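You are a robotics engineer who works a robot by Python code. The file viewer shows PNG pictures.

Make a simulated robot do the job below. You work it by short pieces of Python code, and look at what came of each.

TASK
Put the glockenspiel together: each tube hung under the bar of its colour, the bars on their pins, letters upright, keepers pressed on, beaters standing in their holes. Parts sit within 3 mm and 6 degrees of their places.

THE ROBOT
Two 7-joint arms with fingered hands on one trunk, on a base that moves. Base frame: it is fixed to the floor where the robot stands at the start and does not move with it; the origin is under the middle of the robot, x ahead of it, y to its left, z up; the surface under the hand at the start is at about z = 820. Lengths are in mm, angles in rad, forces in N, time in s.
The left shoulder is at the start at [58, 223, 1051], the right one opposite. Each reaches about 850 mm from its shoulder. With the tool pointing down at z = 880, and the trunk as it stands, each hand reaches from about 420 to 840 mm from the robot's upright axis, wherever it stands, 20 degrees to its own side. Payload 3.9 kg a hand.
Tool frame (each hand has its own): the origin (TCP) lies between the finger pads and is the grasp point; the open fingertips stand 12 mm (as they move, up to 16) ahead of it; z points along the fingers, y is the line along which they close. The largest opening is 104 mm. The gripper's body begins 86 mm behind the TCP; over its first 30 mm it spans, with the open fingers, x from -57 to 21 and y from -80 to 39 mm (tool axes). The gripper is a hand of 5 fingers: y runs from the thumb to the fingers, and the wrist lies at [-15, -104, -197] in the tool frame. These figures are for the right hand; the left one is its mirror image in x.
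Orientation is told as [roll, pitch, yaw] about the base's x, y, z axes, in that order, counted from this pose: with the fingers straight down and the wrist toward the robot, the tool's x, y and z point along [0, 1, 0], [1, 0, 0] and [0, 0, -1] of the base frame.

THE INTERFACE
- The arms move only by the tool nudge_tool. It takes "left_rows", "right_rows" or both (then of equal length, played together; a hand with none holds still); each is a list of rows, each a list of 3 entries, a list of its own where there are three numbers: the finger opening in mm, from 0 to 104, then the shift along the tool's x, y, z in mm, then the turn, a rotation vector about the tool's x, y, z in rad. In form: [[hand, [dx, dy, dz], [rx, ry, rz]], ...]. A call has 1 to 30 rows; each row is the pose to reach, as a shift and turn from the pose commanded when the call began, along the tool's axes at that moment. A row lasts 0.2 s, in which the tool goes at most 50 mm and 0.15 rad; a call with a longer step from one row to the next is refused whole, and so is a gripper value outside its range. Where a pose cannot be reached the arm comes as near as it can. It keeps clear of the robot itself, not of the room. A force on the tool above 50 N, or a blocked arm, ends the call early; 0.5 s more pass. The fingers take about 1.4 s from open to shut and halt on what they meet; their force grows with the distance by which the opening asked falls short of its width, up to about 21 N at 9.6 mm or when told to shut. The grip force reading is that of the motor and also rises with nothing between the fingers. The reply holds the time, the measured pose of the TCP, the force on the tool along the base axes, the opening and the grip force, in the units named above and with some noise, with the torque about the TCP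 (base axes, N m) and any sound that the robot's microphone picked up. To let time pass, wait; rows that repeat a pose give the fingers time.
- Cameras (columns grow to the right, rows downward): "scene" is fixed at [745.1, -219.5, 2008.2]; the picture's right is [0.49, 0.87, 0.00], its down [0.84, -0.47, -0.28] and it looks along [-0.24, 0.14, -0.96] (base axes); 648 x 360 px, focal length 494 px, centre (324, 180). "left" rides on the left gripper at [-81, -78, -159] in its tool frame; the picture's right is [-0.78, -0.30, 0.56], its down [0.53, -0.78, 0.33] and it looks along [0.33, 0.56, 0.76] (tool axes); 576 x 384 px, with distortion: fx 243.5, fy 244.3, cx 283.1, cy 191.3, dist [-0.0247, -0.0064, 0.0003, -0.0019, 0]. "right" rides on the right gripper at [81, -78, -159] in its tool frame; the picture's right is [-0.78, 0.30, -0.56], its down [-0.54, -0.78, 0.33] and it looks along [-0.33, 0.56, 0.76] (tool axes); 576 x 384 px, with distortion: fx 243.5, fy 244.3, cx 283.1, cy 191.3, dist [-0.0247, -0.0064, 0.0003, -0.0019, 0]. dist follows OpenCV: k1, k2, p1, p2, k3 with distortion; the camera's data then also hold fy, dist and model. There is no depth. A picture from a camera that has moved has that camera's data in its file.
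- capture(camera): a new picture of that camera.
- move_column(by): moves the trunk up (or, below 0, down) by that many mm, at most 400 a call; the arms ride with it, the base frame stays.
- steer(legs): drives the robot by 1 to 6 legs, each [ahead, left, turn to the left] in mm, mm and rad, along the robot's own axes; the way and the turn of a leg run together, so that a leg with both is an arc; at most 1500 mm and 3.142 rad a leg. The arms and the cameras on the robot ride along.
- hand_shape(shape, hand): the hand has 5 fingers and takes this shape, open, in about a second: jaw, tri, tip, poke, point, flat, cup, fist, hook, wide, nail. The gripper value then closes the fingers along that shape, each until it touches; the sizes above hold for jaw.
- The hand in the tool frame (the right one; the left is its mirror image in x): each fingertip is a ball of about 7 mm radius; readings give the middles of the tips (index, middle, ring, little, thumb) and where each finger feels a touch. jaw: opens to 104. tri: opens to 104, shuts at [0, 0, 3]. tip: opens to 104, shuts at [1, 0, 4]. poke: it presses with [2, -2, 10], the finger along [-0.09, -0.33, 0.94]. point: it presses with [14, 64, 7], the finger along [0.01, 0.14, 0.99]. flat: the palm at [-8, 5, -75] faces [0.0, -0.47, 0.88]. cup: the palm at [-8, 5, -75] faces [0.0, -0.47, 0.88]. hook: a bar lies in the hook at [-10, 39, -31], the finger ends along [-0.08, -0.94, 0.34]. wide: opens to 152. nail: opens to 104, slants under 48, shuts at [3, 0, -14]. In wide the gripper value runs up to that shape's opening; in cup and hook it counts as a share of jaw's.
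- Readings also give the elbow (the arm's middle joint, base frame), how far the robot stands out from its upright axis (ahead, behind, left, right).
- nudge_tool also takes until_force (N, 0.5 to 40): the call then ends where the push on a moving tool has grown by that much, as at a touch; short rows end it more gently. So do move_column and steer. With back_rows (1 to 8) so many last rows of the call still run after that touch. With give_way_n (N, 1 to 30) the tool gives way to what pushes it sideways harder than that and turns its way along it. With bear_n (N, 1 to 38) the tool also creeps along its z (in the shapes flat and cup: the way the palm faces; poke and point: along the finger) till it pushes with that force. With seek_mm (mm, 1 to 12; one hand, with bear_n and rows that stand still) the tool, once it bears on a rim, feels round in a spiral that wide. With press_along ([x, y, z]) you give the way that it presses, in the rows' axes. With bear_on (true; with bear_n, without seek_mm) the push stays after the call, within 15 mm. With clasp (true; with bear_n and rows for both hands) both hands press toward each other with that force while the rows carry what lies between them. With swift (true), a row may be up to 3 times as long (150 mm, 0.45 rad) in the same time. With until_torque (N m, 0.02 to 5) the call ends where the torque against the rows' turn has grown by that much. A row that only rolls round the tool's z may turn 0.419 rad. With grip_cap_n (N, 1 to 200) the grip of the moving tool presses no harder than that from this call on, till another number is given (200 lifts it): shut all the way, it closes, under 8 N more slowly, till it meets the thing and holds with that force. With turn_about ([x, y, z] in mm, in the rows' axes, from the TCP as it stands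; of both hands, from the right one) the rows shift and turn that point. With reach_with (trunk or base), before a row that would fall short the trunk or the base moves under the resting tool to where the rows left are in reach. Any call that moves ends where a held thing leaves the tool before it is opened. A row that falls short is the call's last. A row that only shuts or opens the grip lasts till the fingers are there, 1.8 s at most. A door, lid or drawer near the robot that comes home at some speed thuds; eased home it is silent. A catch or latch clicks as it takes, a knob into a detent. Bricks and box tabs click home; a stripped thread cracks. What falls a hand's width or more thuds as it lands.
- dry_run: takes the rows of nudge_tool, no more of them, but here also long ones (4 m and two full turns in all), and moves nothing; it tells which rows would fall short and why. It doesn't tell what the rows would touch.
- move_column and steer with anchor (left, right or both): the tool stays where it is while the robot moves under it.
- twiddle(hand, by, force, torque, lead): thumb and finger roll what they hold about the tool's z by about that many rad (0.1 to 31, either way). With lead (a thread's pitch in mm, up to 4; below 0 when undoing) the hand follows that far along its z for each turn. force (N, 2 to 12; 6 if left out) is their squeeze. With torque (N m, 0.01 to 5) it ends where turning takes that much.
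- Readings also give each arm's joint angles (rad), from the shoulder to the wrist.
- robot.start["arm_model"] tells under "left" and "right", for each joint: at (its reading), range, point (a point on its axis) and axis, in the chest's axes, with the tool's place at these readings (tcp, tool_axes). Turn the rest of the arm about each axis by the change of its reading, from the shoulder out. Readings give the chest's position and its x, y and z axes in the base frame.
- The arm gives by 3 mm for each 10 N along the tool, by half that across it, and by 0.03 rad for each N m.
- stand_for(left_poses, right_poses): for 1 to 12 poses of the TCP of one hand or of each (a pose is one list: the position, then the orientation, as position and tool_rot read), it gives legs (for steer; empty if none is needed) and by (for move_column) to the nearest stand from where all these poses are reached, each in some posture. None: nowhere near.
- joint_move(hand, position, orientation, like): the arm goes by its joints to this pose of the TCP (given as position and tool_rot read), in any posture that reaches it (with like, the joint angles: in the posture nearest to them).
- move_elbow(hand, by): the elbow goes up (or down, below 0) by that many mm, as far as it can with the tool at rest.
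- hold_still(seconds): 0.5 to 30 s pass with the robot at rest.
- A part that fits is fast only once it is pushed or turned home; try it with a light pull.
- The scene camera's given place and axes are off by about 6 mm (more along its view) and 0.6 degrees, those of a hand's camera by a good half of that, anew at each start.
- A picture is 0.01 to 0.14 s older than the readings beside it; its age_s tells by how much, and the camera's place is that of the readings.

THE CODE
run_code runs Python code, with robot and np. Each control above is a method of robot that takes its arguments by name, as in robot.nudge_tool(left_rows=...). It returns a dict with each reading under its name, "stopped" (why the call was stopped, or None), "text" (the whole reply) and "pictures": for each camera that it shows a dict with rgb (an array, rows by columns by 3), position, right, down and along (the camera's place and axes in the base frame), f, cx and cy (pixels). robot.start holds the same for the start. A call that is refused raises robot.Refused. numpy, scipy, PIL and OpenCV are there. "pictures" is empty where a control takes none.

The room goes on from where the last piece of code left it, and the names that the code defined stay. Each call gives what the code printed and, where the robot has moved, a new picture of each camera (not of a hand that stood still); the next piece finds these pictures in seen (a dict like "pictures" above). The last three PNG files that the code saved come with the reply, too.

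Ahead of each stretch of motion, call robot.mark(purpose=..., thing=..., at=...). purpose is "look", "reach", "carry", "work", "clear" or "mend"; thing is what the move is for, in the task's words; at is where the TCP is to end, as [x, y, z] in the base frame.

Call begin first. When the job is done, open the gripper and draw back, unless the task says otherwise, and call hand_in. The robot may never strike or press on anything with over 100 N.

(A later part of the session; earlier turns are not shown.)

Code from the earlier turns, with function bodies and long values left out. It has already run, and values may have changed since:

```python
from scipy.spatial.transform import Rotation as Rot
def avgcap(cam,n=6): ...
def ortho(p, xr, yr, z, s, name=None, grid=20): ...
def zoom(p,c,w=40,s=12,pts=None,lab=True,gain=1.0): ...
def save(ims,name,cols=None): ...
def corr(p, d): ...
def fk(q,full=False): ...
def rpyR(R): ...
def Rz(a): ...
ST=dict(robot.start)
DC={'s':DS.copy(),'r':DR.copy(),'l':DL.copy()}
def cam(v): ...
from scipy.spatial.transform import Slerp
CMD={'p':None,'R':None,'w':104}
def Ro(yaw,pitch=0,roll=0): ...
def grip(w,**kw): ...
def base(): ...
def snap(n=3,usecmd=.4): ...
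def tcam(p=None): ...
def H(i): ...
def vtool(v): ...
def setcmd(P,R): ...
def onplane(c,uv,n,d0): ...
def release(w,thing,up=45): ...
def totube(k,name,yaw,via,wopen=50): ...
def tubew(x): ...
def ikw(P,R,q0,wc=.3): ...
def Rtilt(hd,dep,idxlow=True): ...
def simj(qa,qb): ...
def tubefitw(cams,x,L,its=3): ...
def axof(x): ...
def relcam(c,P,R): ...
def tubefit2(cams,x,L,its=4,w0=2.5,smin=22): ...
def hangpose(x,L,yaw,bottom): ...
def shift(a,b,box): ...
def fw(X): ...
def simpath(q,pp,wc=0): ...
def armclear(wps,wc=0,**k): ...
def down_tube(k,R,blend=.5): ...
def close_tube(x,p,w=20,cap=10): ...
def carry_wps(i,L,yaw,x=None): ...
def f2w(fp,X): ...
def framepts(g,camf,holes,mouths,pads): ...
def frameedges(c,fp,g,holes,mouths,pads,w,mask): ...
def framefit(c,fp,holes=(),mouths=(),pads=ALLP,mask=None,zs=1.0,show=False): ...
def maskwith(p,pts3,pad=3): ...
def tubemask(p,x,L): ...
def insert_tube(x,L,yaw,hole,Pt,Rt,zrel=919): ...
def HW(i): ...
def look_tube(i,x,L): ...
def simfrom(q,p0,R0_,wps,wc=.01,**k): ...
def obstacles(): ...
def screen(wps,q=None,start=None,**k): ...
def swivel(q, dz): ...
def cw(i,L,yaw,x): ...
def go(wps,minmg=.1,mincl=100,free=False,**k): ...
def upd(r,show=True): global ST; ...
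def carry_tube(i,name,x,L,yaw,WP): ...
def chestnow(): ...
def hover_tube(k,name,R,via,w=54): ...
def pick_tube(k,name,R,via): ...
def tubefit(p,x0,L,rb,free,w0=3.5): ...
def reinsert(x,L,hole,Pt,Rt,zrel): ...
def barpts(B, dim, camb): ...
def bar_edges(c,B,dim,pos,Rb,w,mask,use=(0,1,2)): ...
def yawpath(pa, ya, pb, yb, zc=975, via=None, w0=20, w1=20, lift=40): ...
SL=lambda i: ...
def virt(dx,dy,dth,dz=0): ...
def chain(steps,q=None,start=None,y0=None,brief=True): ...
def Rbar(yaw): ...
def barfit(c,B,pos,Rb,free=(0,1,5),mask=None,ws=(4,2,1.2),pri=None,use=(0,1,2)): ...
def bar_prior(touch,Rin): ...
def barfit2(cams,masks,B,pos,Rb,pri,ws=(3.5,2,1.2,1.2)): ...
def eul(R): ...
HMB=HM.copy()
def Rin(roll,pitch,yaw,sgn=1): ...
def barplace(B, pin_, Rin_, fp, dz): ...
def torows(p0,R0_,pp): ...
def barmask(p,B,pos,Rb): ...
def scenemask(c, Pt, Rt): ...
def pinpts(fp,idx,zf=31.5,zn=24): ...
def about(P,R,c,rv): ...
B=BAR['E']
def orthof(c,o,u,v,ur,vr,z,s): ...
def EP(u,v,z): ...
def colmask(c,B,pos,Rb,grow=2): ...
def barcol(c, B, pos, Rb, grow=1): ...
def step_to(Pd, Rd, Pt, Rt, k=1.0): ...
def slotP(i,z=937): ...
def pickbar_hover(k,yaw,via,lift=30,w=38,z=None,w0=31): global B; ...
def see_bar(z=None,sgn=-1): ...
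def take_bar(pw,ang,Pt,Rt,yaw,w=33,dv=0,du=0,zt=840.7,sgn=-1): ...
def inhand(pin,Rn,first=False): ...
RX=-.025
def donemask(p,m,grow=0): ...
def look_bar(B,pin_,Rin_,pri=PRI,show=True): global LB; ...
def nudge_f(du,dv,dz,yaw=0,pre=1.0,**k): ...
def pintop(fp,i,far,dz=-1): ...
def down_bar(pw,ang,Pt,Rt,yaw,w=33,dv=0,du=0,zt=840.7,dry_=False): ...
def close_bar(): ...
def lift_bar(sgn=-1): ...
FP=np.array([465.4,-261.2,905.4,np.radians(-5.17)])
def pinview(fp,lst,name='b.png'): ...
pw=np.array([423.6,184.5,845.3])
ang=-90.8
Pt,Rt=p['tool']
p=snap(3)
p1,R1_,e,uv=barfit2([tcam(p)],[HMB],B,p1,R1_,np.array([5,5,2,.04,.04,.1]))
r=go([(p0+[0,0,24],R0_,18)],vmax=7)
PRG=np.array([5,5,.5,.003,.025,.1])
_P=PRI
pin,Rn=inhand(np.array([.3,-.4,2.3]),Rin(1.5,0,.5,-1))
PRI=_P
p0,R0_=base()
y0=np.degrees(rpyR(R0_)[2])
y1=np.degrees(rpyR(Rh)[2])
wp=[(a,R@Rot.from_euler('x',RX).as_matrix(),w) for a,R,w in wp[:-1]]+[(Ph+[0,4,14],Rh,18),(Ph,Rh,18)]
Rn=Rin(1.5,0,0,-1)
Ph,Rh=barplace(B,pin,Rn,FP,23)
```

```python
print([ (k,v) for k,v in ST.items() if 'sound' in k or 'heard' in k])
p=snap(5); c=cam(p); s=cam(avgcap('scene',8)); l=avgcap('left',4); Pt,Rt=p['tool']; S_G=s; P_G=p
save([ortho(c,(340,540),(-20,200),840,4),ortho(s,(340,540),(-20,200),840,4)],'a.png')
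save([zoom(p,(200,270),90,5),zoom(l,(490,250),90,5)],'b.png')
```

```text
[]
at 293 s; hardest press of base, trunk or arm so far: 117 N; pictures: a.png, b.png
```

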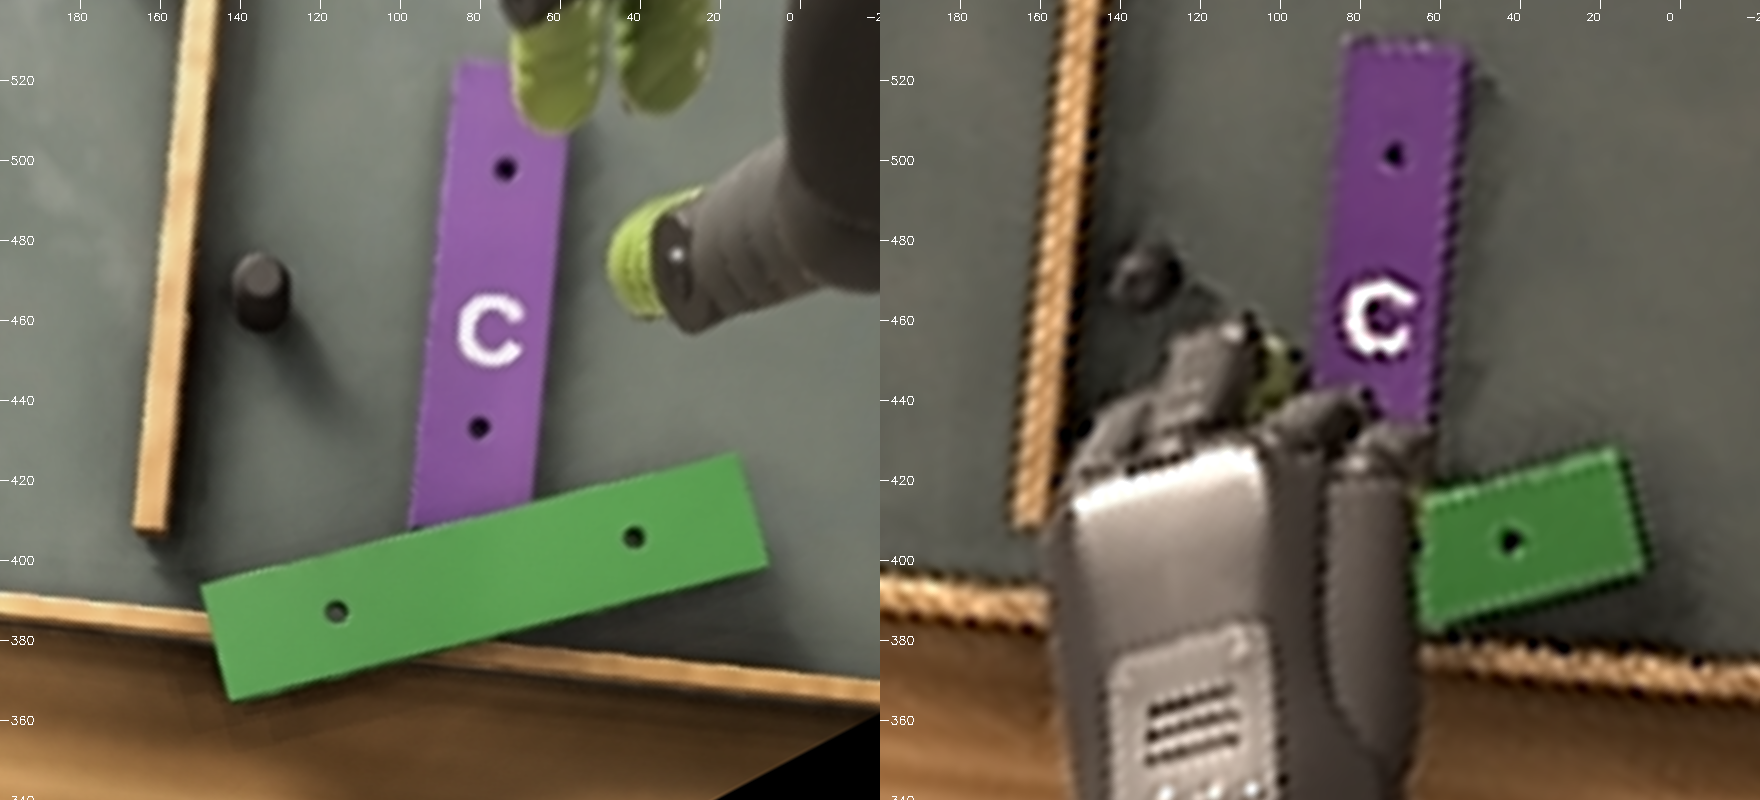

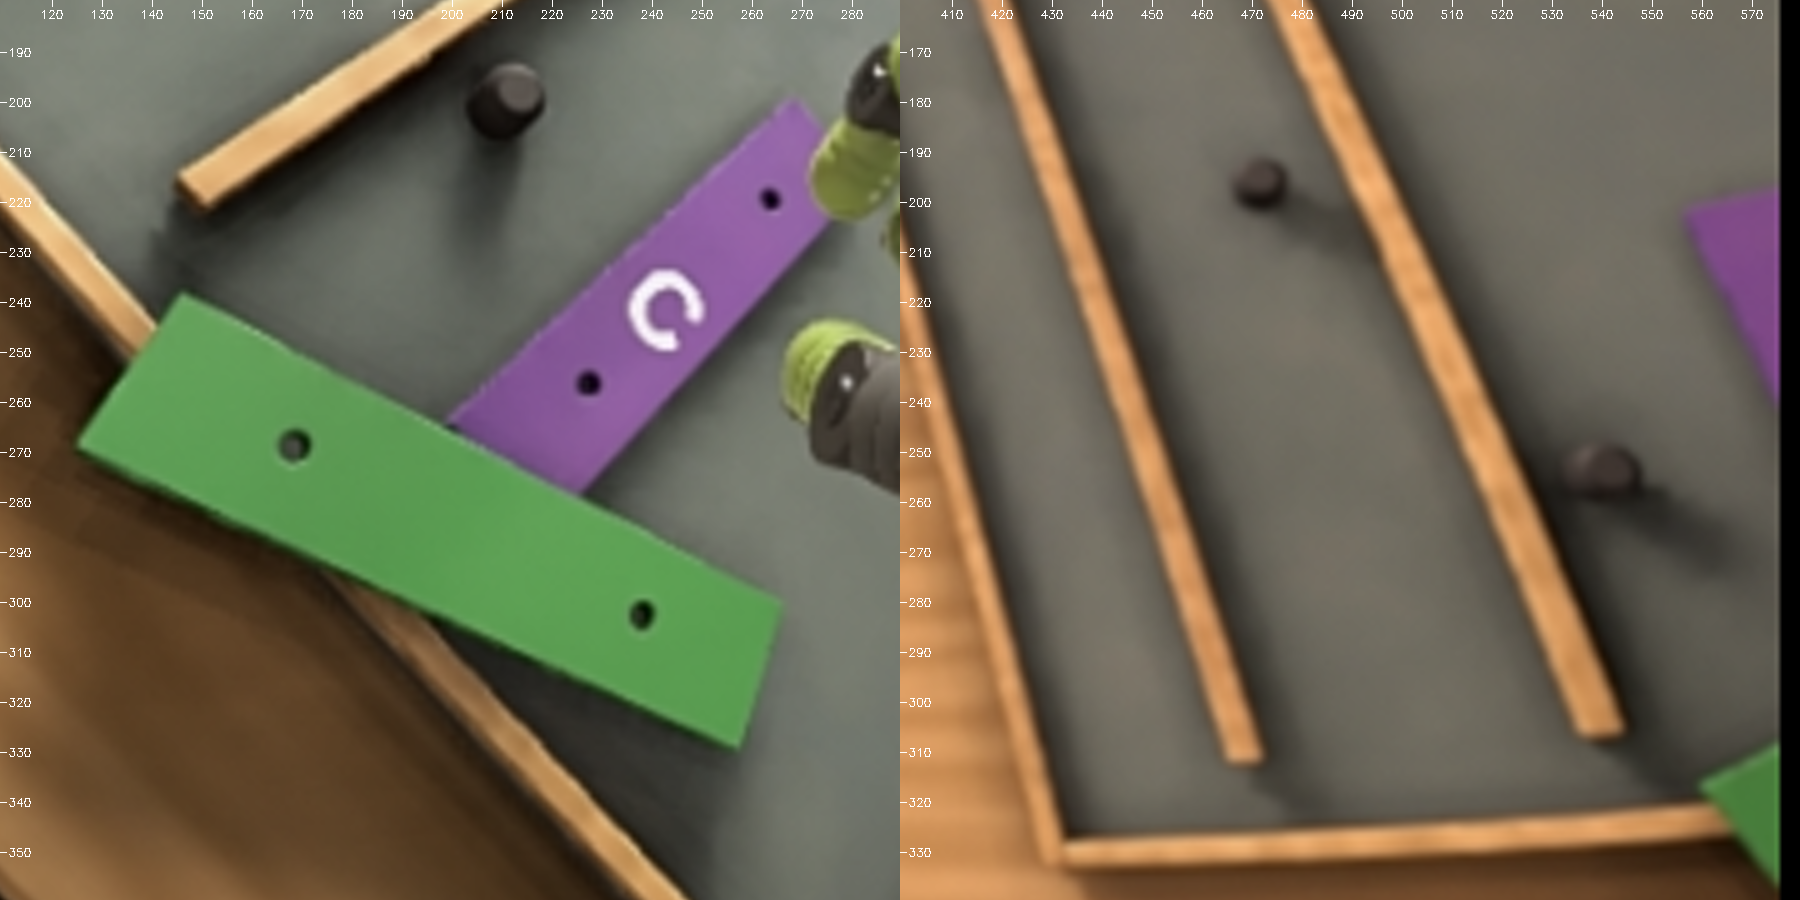

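```python
c=cam(P_G); s=S_G
mh=barcol(c,dict(rgb=c['rgb'][275:285,185:195].reshape(-1,3).mean(0),tol=.09),None,None,4); ms=barcol(s,B,None,None,2)
R0g=Rot.from_euler('xyz',np.radians([8,2,-76.2])).as_matrix()
for r0 in (8,0,-8):
    R0g=Rot.from_euler('xyz',np.radians([r0,2,-76.2])).as_matrix()
    pg,Rg,e,uv=barfit2([c,s],[mh,ms],B,np.array([396,79,842.]),R0g,np.array([5,5,5,.3,.1,.1])); print(pg.round(2),np.degrees(Rot.from_matrix(Rg).as_euler('xyz')).round(2),e)
cor=np.array([[a*69.3,b*15,-5] for a in (1,-1) for b in (1,-1)])@Rg.T+pg; print(cor.round(1))
# wall and slat ends at z=840 (hand camera)
o=np.array([391.5,200,840.]); aT=np.radians(-5.5); uT=np.array([np.cos(aT),np.sin(aT),0]); vT=np.array([-np.sin(aT),np.cos(aT),0])
im=orthof(c,o,uT,vT,(-30,60),(-200,70),840,6)
im2=orthof(corr(l,DC['l']),o,uT,vT,(-30,60),(-200,70),840,6)
save([im,im2],'a.png',cols=1); save([zoom(P_G,(200,280),80,6,pts=uv[0])],'b.png')
```

```text
[395.76  79.04 841.73] [-11.21   0.27 -75.9 ] (np.float64(0.14), [107, 47])
[395.76  79.04 841.74] [-11.22   0.27 -75.9 ] (np.float64(0.14), [107, 47])
[395.76  79.04 841.74] [-11.24   0.27 -75.89] (np.float64(0.13), [107, 47])
[[426.   15.2 833.6]
 [397.4   8.  839.4]
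 [392.2 149.6 834.2]
 [363.7 142.4 840.1]]
at 293 s; hardest press of base, trunk or arm so far: 117 N; pictures: a.png, b.png
```

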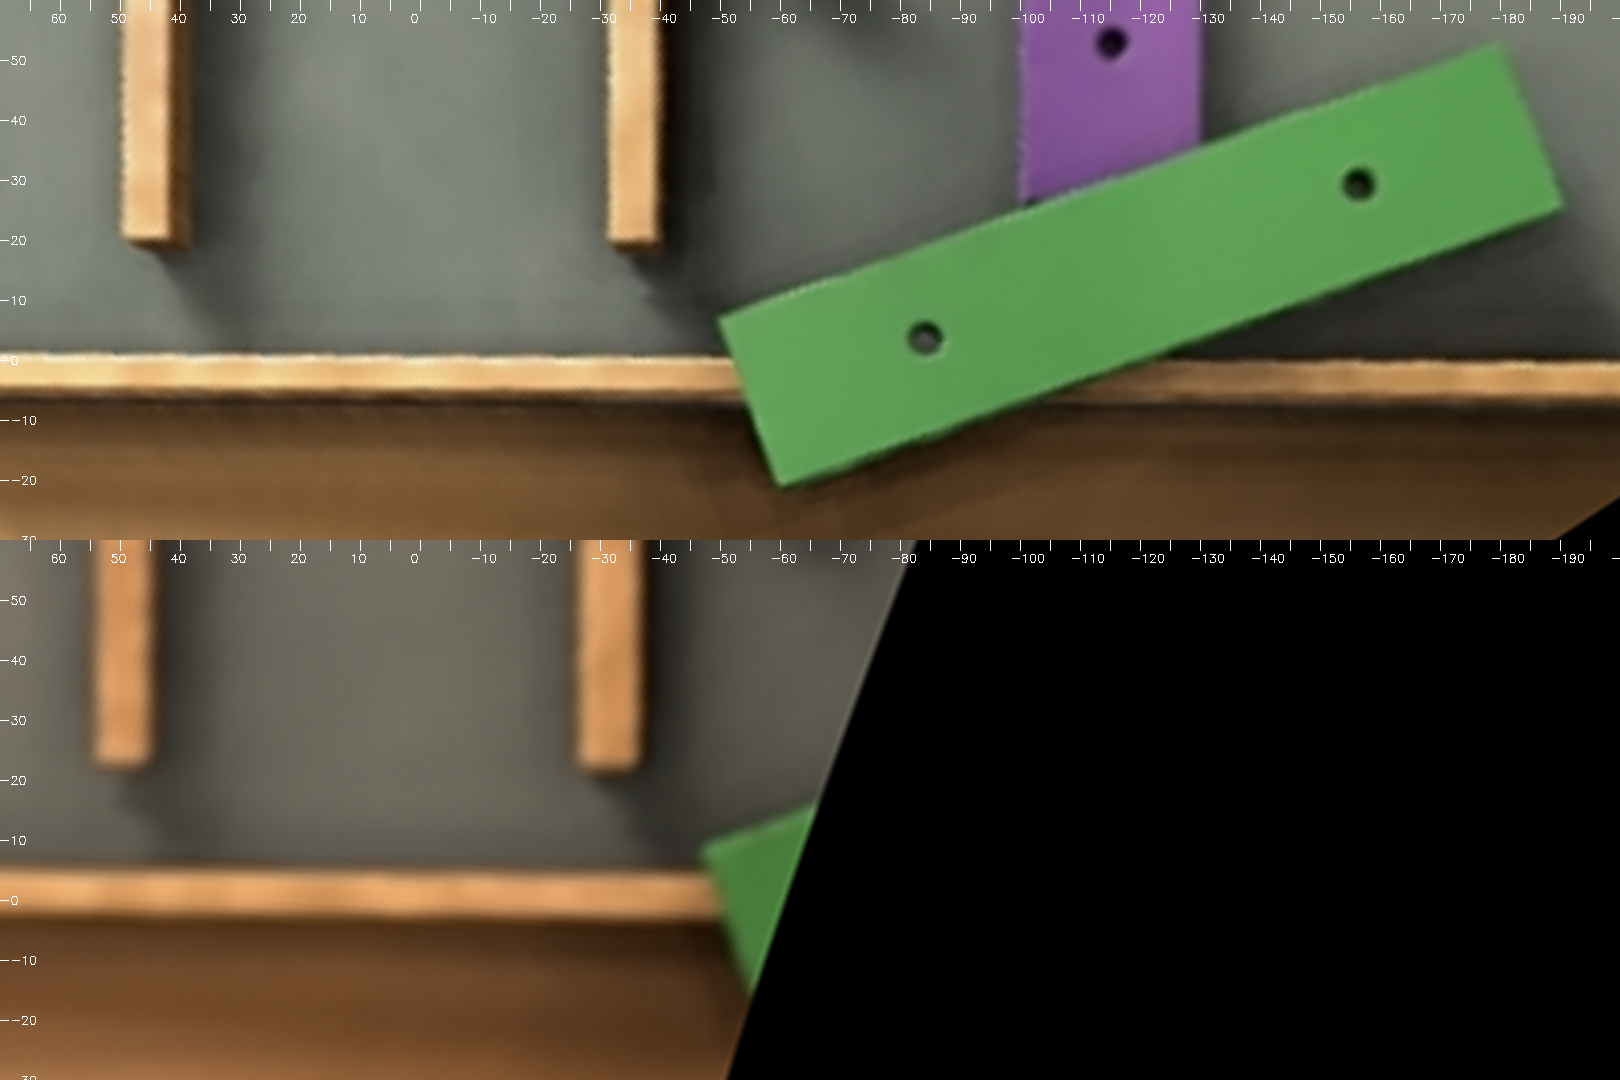

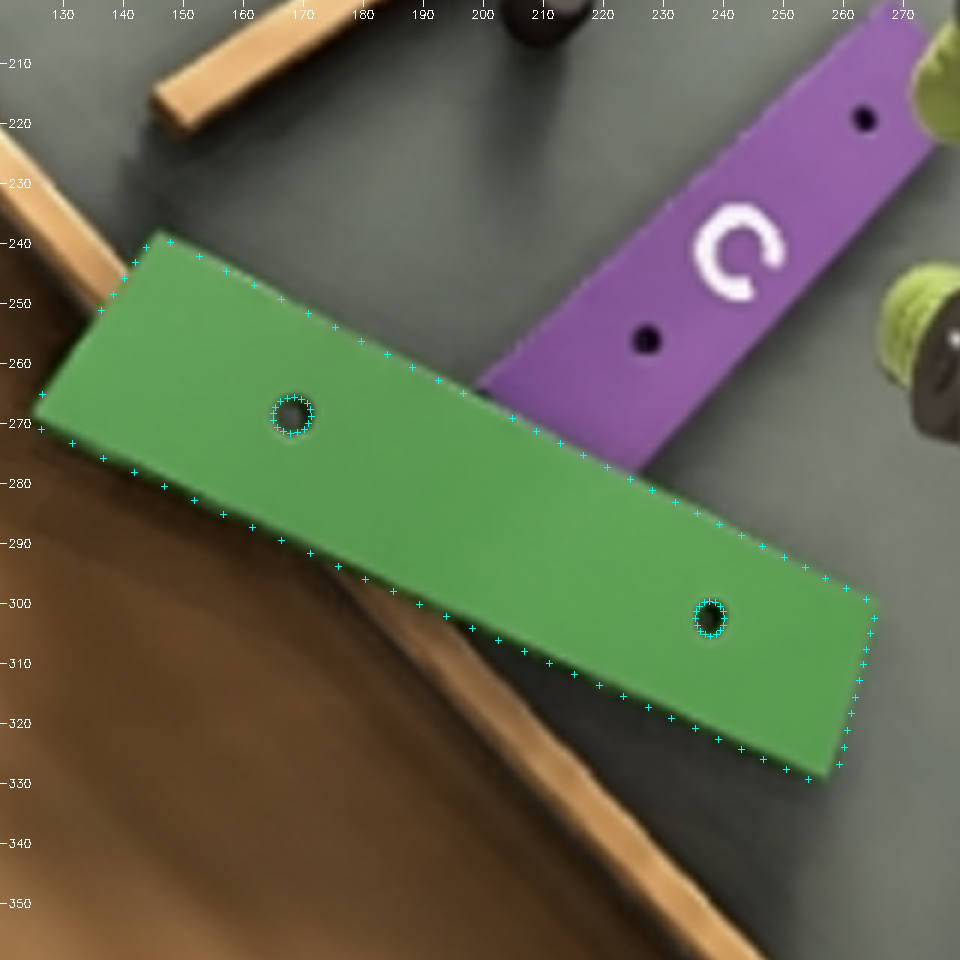

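```python
o=np.array([391.5,200,840.])+.4*uT
def TP(u,v,z): q=o+u*uT+v*vT; q[2]=z; return q
Mt=Rot.from_rotvec(vT*np.radians(8)).as_matrix()
def onplane(u,v,a): return TP(0,v,840)+Mt@(u*uT+[0,0,5]), Mt@Rz(np.radians(a))
pg,Rg=onplane(15.5,-120,-76)
pg,Rg,e,uv=barfit(c,B,pg,Rg,mask=mh); print(pg.round(2),np.degrees(Rot.from_matrix(Rg).as_euler('xyz')).round(2),e)
save([zoom(P_G,(200,280),80,6,pts=uv)],'b.png')
Rpick=Rg@Rin(0,0,0,-1).T@Rot.from_euler('x',RX).as_matrix(); Ppick=pg+Rg[:,2]*6; print(Ppick,np.degrees(rpyR(Rpick)))
p0,R0_=base(); n=Rg[:,2]
s1=screen([(Ppick+n*40,Rpick,33),(Ppick,Rpick,33)]); print('pick',s1)
Rf=Ro(-5.5); Pf=TP(17,5,853)
s2=screen([(Ppick+n*25,Rpick,15),(Pf+[0,0,20],Rf,15),(Pf,Rf,15),(TP(20,5,841),Rf,30),(TP(2,5,853),Rf,5)],q=s1['q'],start=(Ppick,Rpick)); print('gap',s2)
for x,y in ((540,10),(570,10),(600,0)):
    Pl=np.array([x,y,853.]); 
    s3=screen([(TP(4,5,885),Rf,5),(Pl+[0,0,25],Ro(85),5),(Pl,Ro(85),5),(Pl+[0,-10,-3],Ro(85,30),5)],q=s2['q'],start=(TP(2,5,853),Rf)); print('lay',x,y,s3)
print(Ro(85,30)[:,2],Ro(85,-30)[:,2])
```

```text
[395.53  78.93 842.91] [ -7.52   2.74 -75.56] (np.float64(0.18), 108)
[396.3585044   78.85013073 848.85272686] [ 2.76022552  6.07790646 14.7373448 ]
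Traceback (most recent call last):
  File "code62", line 3, in simfrom
    return simpath(q,path(p0,R0_,0,wps,**k),wc)
  File "code48", line 5, in simpath
    q,e,er=ik(Rc.T@(P-c),Rc.T@R,q,it=14,wc=wc); out.append((q,c+fk(q,True)[2]@Rc.T,e))
           ~~^^^^^^^^^^^^^^^^^^^^^^^^^^^^^^^^^
  File "code9", line 10, in ik
    p,R,pts,axs=fk(q,True)
                ~~^^^^^^^^
  File "code7", line 22, in fk
    if full: return R@TP+t,R@TA,np.array(pts),np.array(axs)
                    ~^~~
ValueError: matmul: Input operand 1 does not have enough dimensions (has 0, gufunc core with signature (n?,k),(k,m?)->(n?,m?) requires 1)
at 293 s; hardest press of base, trunk or arm so far: 117 N; pictures: b.png
```

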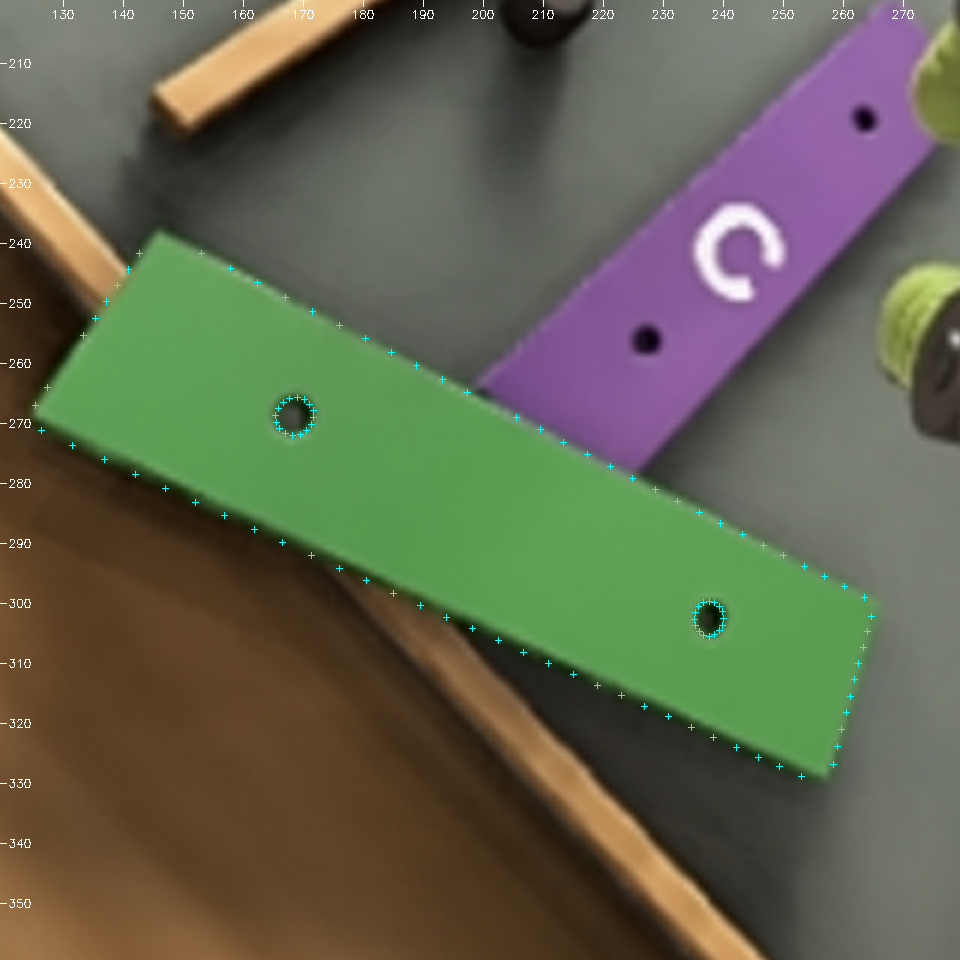

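```python
TW=lambda u,v,z: np.r_[(o+u*uT+v*vT)[:2],z]
am=robot.start['arm_model']['right']; TP=np.array(am['tcp'],float)
c_,Rc_=chestnow(); pf,Rf_=fk(np.array(ST['right_joint angles'])); print(c_+Rc_@pf, ST['right_position'])
p0,R0_=base(); n=Rg[:,2]
s1=screen([(Ppick+n*40,Rpick,33),(Ppick,Rpick,33)]); print('pick',s1)
Rf=Ro(-5.5); Pf=TW(17,5,853)
s2=screen([(Ppick+n*25,Rpick,15),(Pf+[0,0,20],Rf,15),(Pf,Rf,15),(TW(20,5,841),Rf,30),(TW(2,5,853),Rf,5)],q=s1['q'],start=(Ppick,Rpick)); print('gap',s2)
for x,y in ((540,10),(570,10),(600,0)):
    Pl=np.array([x,y,853.]); 
    s3=screen([(TW(4,5,885),Rf,5),(Pl+[0,0,25],Ro(85),5),(Pl,Ro(85),5),(Pl+[0,-10,-3],Ro(85,30),5)],q=s2['q'],start=(TW(2,5,853),Rf)); print('lay',x,y,s3)
print(Ro(85,30)[:,2],Ro(85,-30)[:,2])
```

```text
[437.72015894  73.98111399 935.75016448] [440.1, 75.1, 933.7]
pick {'elbow': 127, 'link': 127, 'mg': np.float64(0.39), 'j': 6, 'err': np.float64(0.0), 'q': array([ 1.59,  0.37, -1.58,  2.06,  0.92, -1.57,  1.65]), 'el': array([ 399., -259., 1056.])}
gap {'elbow': 137, 'link': 137, 'mg': np.float64(0.21), 'j': 6, 'err': np.float64(0.0), 'q': array([ 1.63, -0.16, -1.63,  1.57,  0.92, -1.79,  1.97]), 'el': array([ 374.,  -91., 1066.])}
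lay 540 10 {'elbow': 138, 'link': 132, 'mg': np.float64(0.2), 'j': 6, 'err': np.float64(0.0), 'q': array([ 1.73,  0.35, -1.69,  1.26,  1.69, -1.37, -0.39]), 'el': array([ 401., -253., 1099.])}
lay 570 10 {'elbow': 134, 'link': 129, 'mg': np.float64(0.2), 'j': 6, 'err': np.float64(0.0), 'q': array([ 1.71,  0.29, -1.67,  1.08,  1.69, -1.39, -0.51]), 'el': array([ 403., -234., 1094.])}
lay 600 0 {'elbow': 129, 'link': 127, 'mg': np.float64(0.2), 'j': 6, 'err': np.float64(0.0), 'q': array([ 1.7 ,  0.24, -1.65,  0.91,  1.7 , -1.41, -0.64]), 'el': array([ 403., -218., 1089.])}
[-0.04357787 -0.49809735 -0.8660254 ] [ 0.04357787  0.49809735 -0.8660254 ]
at 293 s; hardest press of base, trunk or arm so far: 117 N; pictures: none, as the robot has not moved
```

```python
robot.mark(purpose='mend',thing='green G bar',at=Ppick.round().tolist())
r=go([(Ppick+n*42,Rpick,33),(Ppick+n*22,Rpick,33)],vmax=22,rad=12,hold=1)
p=snap(4); Pt,Rt=p['tool']; c=cam(p)
mh=np.maximum(HMB,barcol(c,dict(rgb=B['rgb'],tol=.12),None,None,4))
pg2,Rg2,e,uv=barfit(c,B,pg,Rg,mask=HMB); print(pg2.round(2),np.degrees(Rot.from_matrix(Rg2).as_euler('xyz')).round(2),e,'in tool',((pg2-Pt)@Rt).round(2),eul(Rt.T@Rg2))
save([zoom(p,(255,235),90,5,pts=uv)],'a.png')
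```

```text
t 294.6 stop None | p [398.7, 79.5, 871.3] o [ 3.   5.8 14.4] F [-0.6, -0.3, -0.6] w 32.9 0.2 | q [ 1.61  0.36 -1.52  2.07  0.96 -1.62  1.64] el [401.3, -261.4, 1064.1]
[395.53  79.36 842.92] [ -7.51   2.77 -75.36] (np.float64(0.22), 60) in tool [-0.53  0.22 28.24] [ 1.65 -0.21 -0.51]
at 295 s; hardest press of base, trunk or arm so far: 117 N; pictures: scene, right, a.png
```

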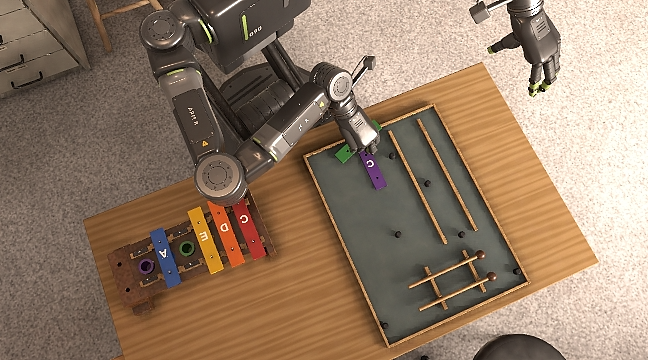

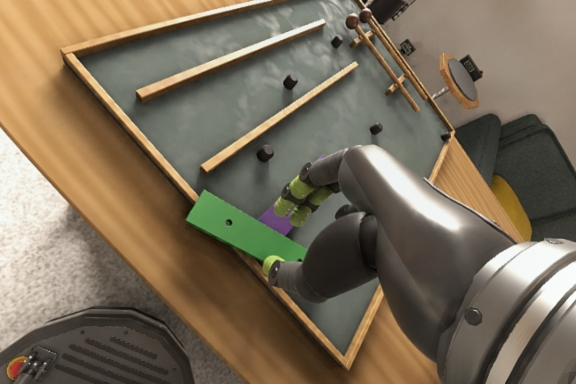

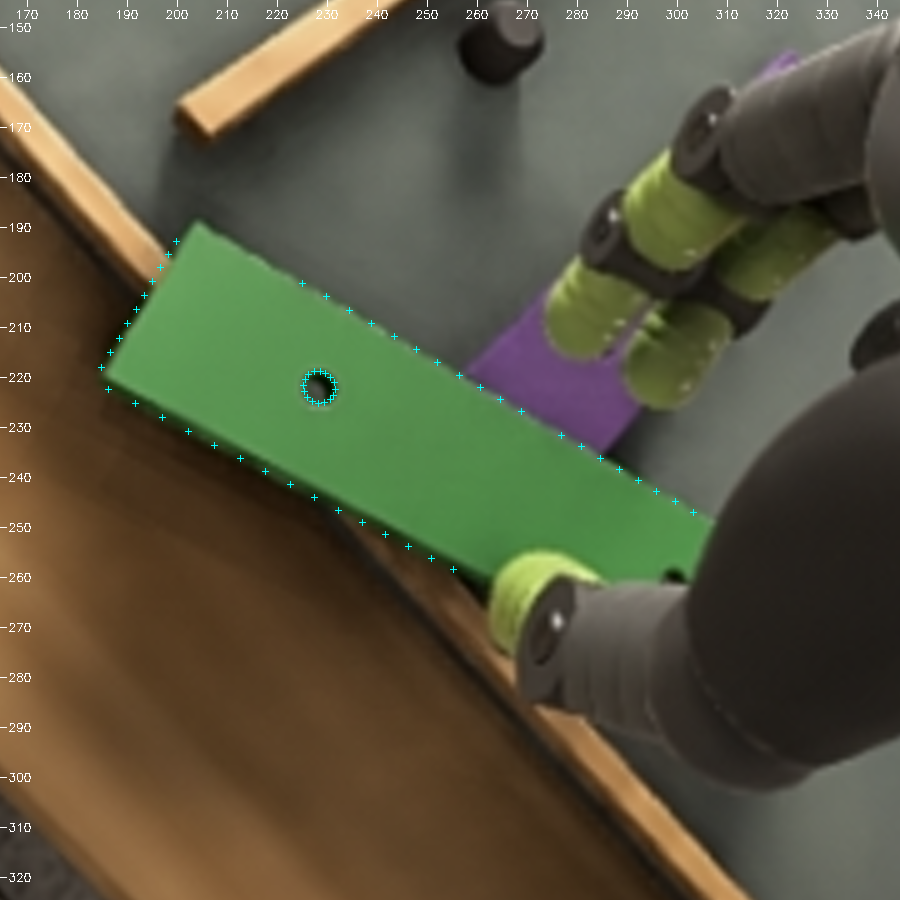

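```python
Pd=pg2+n*6; Pc,Rc=step_to(Pd,Rpick,Pt,Rt)
r=go([(Pc+n*11,Rc,33),(Pc-n*2.5,Rc,33)],vmax=4,rad=2,until_force=2.5); print(r.get('right_touch'))
def close_bar():
    r=grip(15,grip_cap_n=8,bear_n=3)
    for i in range(2):
        t=r.get('right_touch',[None]*5); f=np.array(r['right_fingertips'])
        if f[0,1]-f[4,1]<31.5 and r['right_grip_force']>7 and all(t[j] is not None for j in (0,1,4)): break
        r=upd(robot.nudge_tool(right_rows=[[15,[0,0,0],[0,0,0]]]*4,bear_n=2)); CMD['p']=None; print(r['right_fingertips'])
    print('touch',r.get('right_touch')); return r
r=close_bar()
p=snap(4); Pt,Rt=p['tool']
p1,R1_,e,uv=barfit2([tcam(p)],[HMB],B,np.array([0,0,8.5]),Rin(1.5,0,0,-1),np.array([5,5,2,.003,.04,.1]),ws=(5,3,2,1.2)); print(p1.round(2),eul(R1_),e)
save([zoom(p,(255,230),75,6,pts=uv[0])],'a.png')
```

```text
t 296.9 stop stopped in row 8 (right hand): the force on the tool changed by as much as was asked; the commanded pose now lies on the row's line, as far along as the tool got | p [399.1, 80.3, 848.5] o [ 2.9  5.9 14.8] F [0.7, 0.2, 1.2] w 32.8 0.0 | q [ 1.57  0.36 -1.56  2.06  0.91 -1.59  1.64] el [399.9, -259.6, 1049.5]
[None, [-12.9, 21.6, 12.2], None, None, None]
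t 298.4 stop None | p [398.0, 80.4, 849.0] o [ 3.   6.  14.7] F [-0.3, -0.3, 5.1] w 23.1 5.1 | q [ 1.57  0.36 -1.55  2.06  0.91 -1.59  1.64] el [399.9, -259.6, 1049.5]
   tips [[8.6, 16.2, 3.2], [-8.2, 16.8, 2.4], [-25.0, -6.5, -61.2], [-35.5, -7.0, -66.8], [0.3, -15.4, 1.3]]
t 299.7 stop None | p [397.6, 80.3, 850.3] o [ 3.   5.8 14.7] F [0.6, -0.4, 3.8] w 20.7 5.2 | q [ 1.57  0.36 -1.55  2.07  0.91 -1.59  1.64] el [399.9, -259.6, 1049.5]
[[8.9, 15.0, 3.1], [-8.3, 15.4, 3.1], [-24.9, -5.9, -61.4], [-35.5, -7.0, -66.8], [0.3, -15.4, 1.3]]
t 300.9 stop None | p [398.0, 78.4, 851.1] o [ 2.6  6.2 14.7] F [-0.2, 0.1, 1.0] w 18.5 8.2 | q [ 1.57  0.36 -1.55  2.06  0.92 -1.6   1.63] el [400.2, -259.1, 1051.2]
[[8.5, 13.4, 2.6], [-9.0, 15.6, 3.9], [-24.5, -4.2, -65.3], [-36.9, -4.7, -70.0], [0.0, -15.5, 2.4]]
touch [[12.4, 13.1, 11.9], [-5.8, 12.8, 9.5], None, None, [-4.3, -16.7, 10.5]]
[-0.25 -1.32  9.01] [ 1.59 -2.38 -1.68] (np.float64(0.31), [49])
at 301 s; hardest press of base, trunk or arm so far: 117 N; pictures: scene, right, a.png
```

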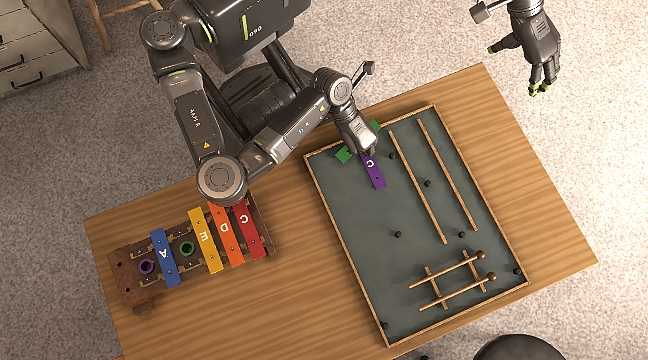

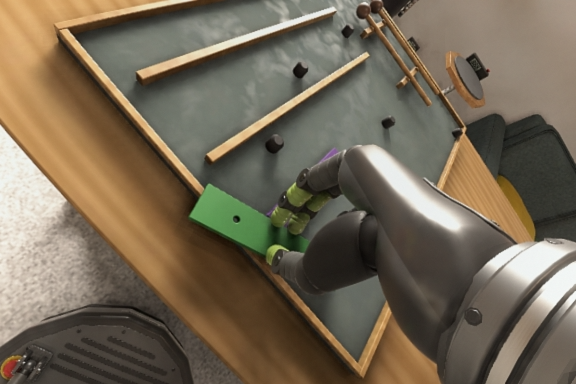

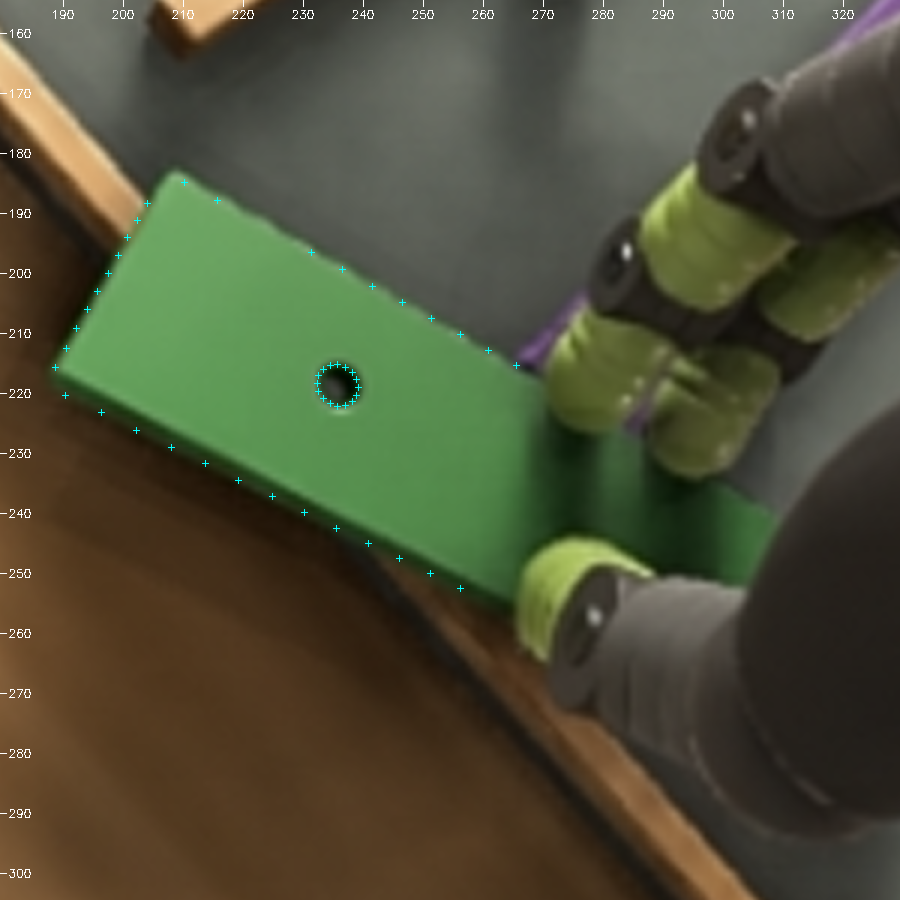

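```python
p0,R0_=base()
r=go([(p0+n*5,R0_,15)],vmax=2); print(r.get('right_touch'))
Rlev=Rz(aT-np.pi/2)
def holdpose(cw,Rw,pin,Rn): R=Rw@Rn.T; return cw-R@pin,R
pin,Rn=p1+[0,0,.6],Rin(1.5,-1.5,-1.7,-1)
Ph,Rh=holdpose(TW(17.3,5,851),Rlev,pin,Rn)
r=go([(p0+[0,3,19],Slerp([0,1],Rot.from_matrix([R0_,Rh]))(.3).as_matrix(),15),(Ph+[0,-15,5],Rh,15),(Ph,Rh,15)],vmax=16,wmax=.06,rad=8,hold=1); print(r.get('right_touch'))
p=snap(4); Pt,Rt=p['tool']
pin,Rn,e,uv=barfit2([tcam(p)],[HMB],B,pin,Rn,np.array([5,5,.5,.003,.04,.1]),ws=(5,3,2,1.2)); print(pin.round(2),eul(Rn),e)
cw=Pt+Rt@pin; Rw=Rt@Rn; print('centre u,v,z',(cw-o)@uT,(cw-o)@vT,cw[2],np.degrees(Rot.from_matrix(Rlev.T@Rw).as_euler('xyz')).round(2))
save([zoom(p,(245,220),85,5,pts=uv[0])],'a.png'); save([orthof(cam(p),o,uT,vT,(-20,60),(-80,110),840,6)],'b.png')
```

```text
t 302.1 stop None | p [400.3, 79.0, 854.7] o [ 2.6  6.2 14.7] F [-0.6, -0.4, -0.9] w 18.4 7.3 | q [ 1.58  0.36 -1.54  2.06  0.93 -1.6   1.63] el [401.1, -255.4, 1051.3]
[[12.8, 12.2, 10.8], [-7.2, 14.3, 10.4], None, None, [-4.5, -15.4, 10.6]]
t 304.9 stop None | p [411.6, 204.6, 862.1] o [ 1.7 -1.3 -7.2] F [-0.6, -0.1, -0.4] w 18.4 7.4 | q [ 1.65 -0.14 -1.62  1.56  0.91 -1.78  1.98] el [375.9, -95.6, 1072.8]
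[[13.4, 13.8, 10.4], [-8.0, 14.1, 10.9], None, None, [-4.8, -16.1, 11.2]]
[-0.31 -1.14  9.65] [ 1.58 -1.74 -2.41] (np.float64(0.15), [50])
centre u,v,z 18.015319491282153 5.968805744097242 851.8600609638939 [-0.18 -0.14  0.66]
at 305 s; hardest press of base, trunk or arm so far: 117 N; pictures: scene, right, a.png, b.png
```

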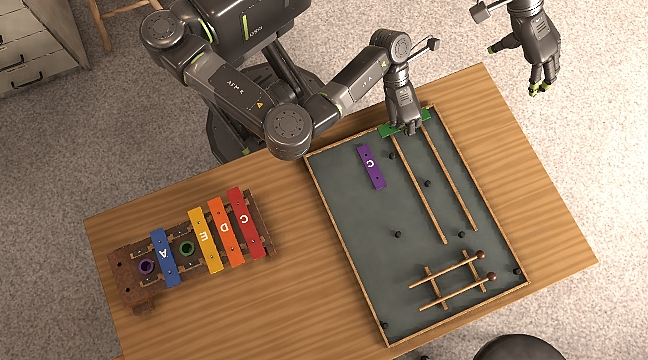

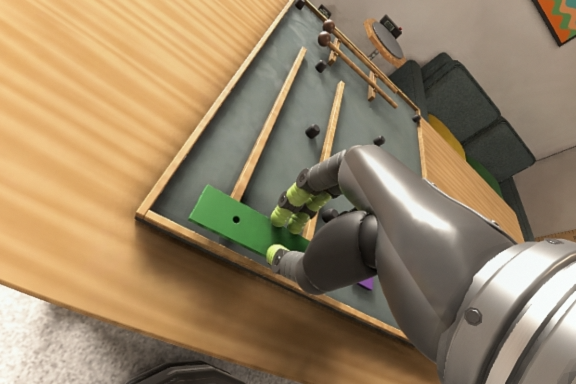

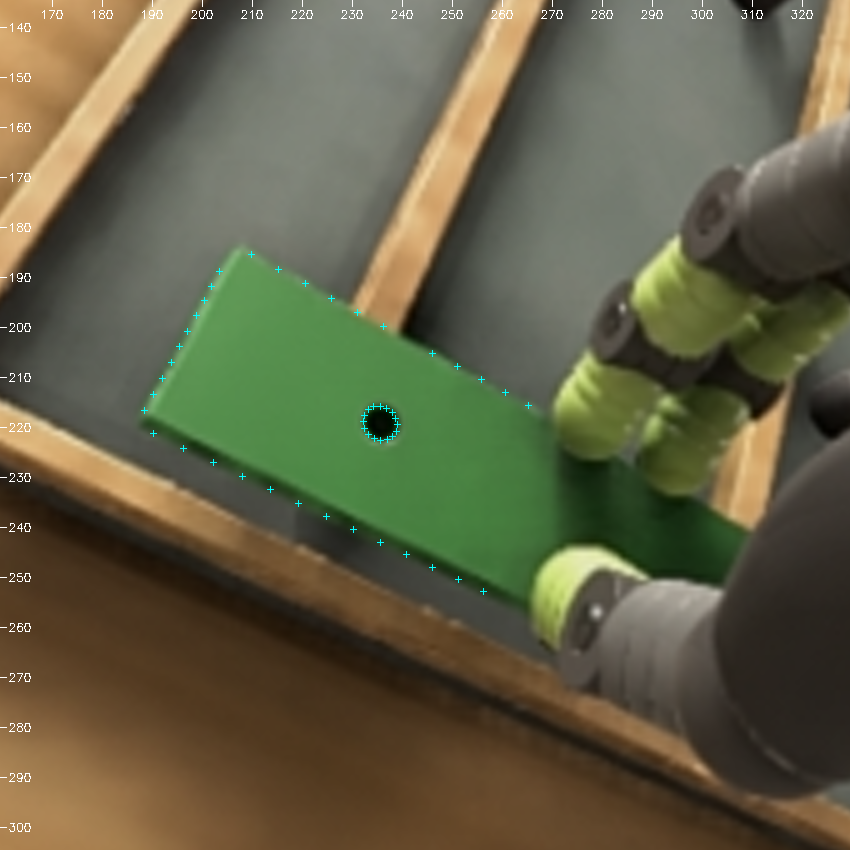

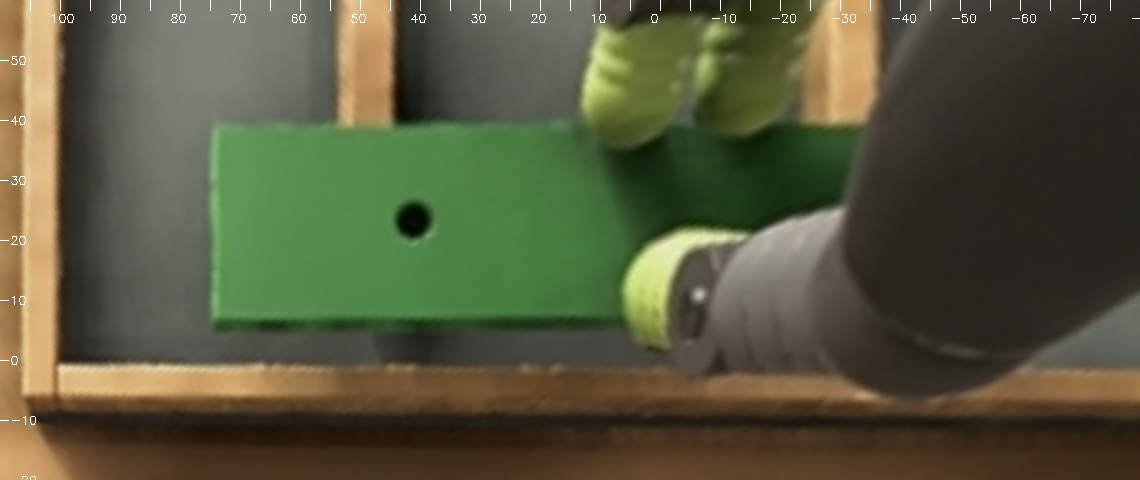

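```python
Mt=Rot.from_rotvec(vT*np.radians(-5)).as_matrix()
Pd,Rd=holdpose(TW(15.8,7,845.6),Mt@Rlev,pin,Rn); Pc,Rc=step_to(Pd,Rd,Pt,Rt)
r=go([(Pc+[0,0,3],Rc,15),(Pc,Rc,15)],vmax=3,wmax=.04,rad=1,until_force=2.5)
p=snap(4); Pt,Rt=p['tool']
pin,Rn,e,uv=barfit2([tcam(p)],[HMB],B,pin,Rn,np.array([5,5,.5,.003,.04,.1])); cw=Pt+Rt@pin; print('centre u,v,z',(cw-o)@uT,(cw-o)@vT,cw[2])
save([orthof(cam(p),o,uT,vT,(-20,60),(-80,110),840,6)],'b.png')
```

```text
t 306.2 stop None | p [408.3, 204.3, 855.5] o [ 1.7 -6.4 -7.9] F [-0.2, 0.2, -0.1] w 18.4 7.2 | q [ 1.64 -0.17 -1.67  1.58  0.84 -1.82  2.04] el [371.7, -87.2, 1070.1]
centre u,v,z 15.142434823095915 5.423772284936215 845.4536272503051
at 306 s; hardest press of base, trunk or arm so far: 117 N; pictures: scene, right, b.png
```

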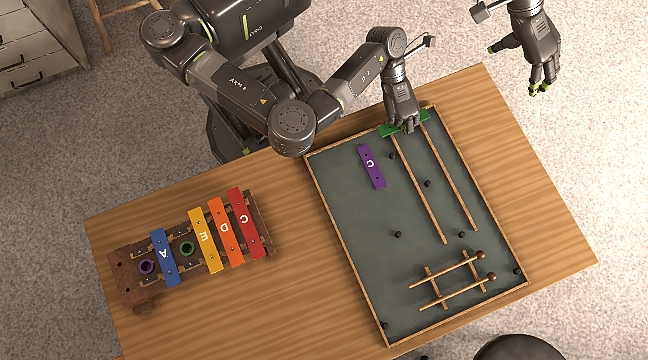

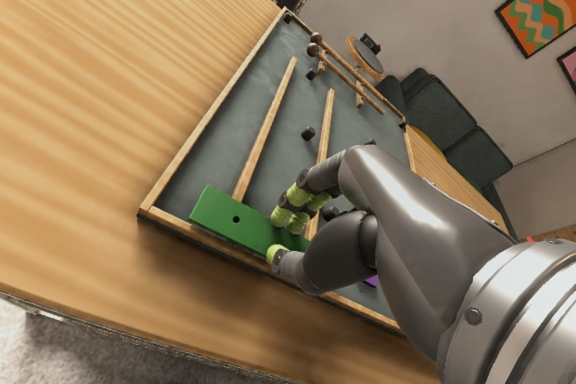

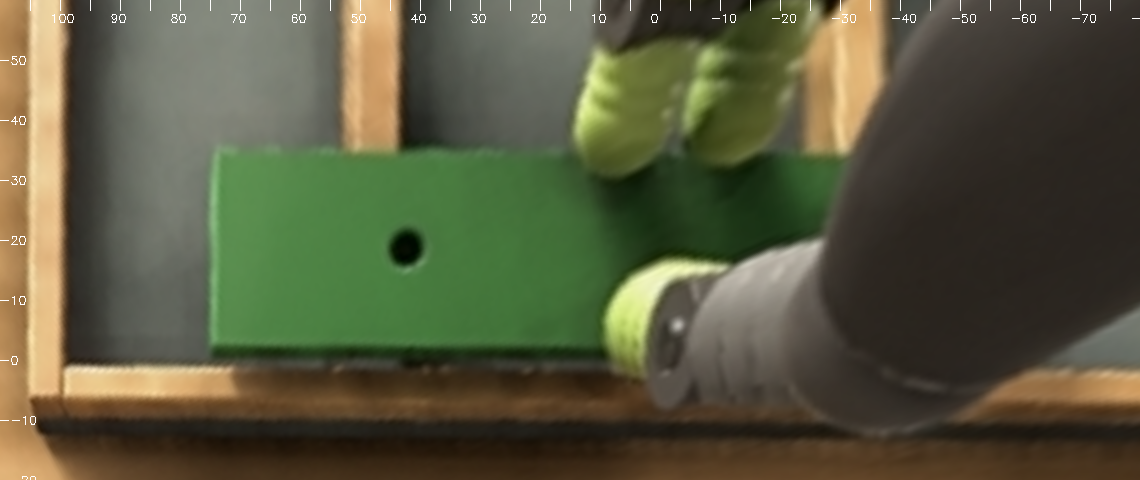

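```python
r=grip(30)
p=snap(4); Pt,Rt=p['tool']; s=cam(avgcap('scene',5))
save([zoom(p,(245,220),85,5),zoom(s,(405,122),42,10)],'a.png'); save([orthof(cam(p),o,uT,vT,(-20,60),(-80,110),840,6)],'b.png')
```

```text
t 307.2 stop None | p [408.5, 204.5, 855.3] o [ 1.7 -6.4 -7.9] F [-0.3, -0.5, 0.2] w 29.0 0.1 | q [ 1.64 -0.17 -1.67  1.58  0.84 -1.82  2.04] el [371.7, -87.2, 1070.1]
   tips [[9.5, 21.5, 3.7], [-9.1, 21.9, 4.2], [-25.2, -6.5, -55.7], [-36.4, -9.0, -62.5], [0.6, -23.3, 2.9]]
at 307 s; hardest press of base, trunk or arm so far: 117 N; pictures: scene, right, a.png, b.png
```

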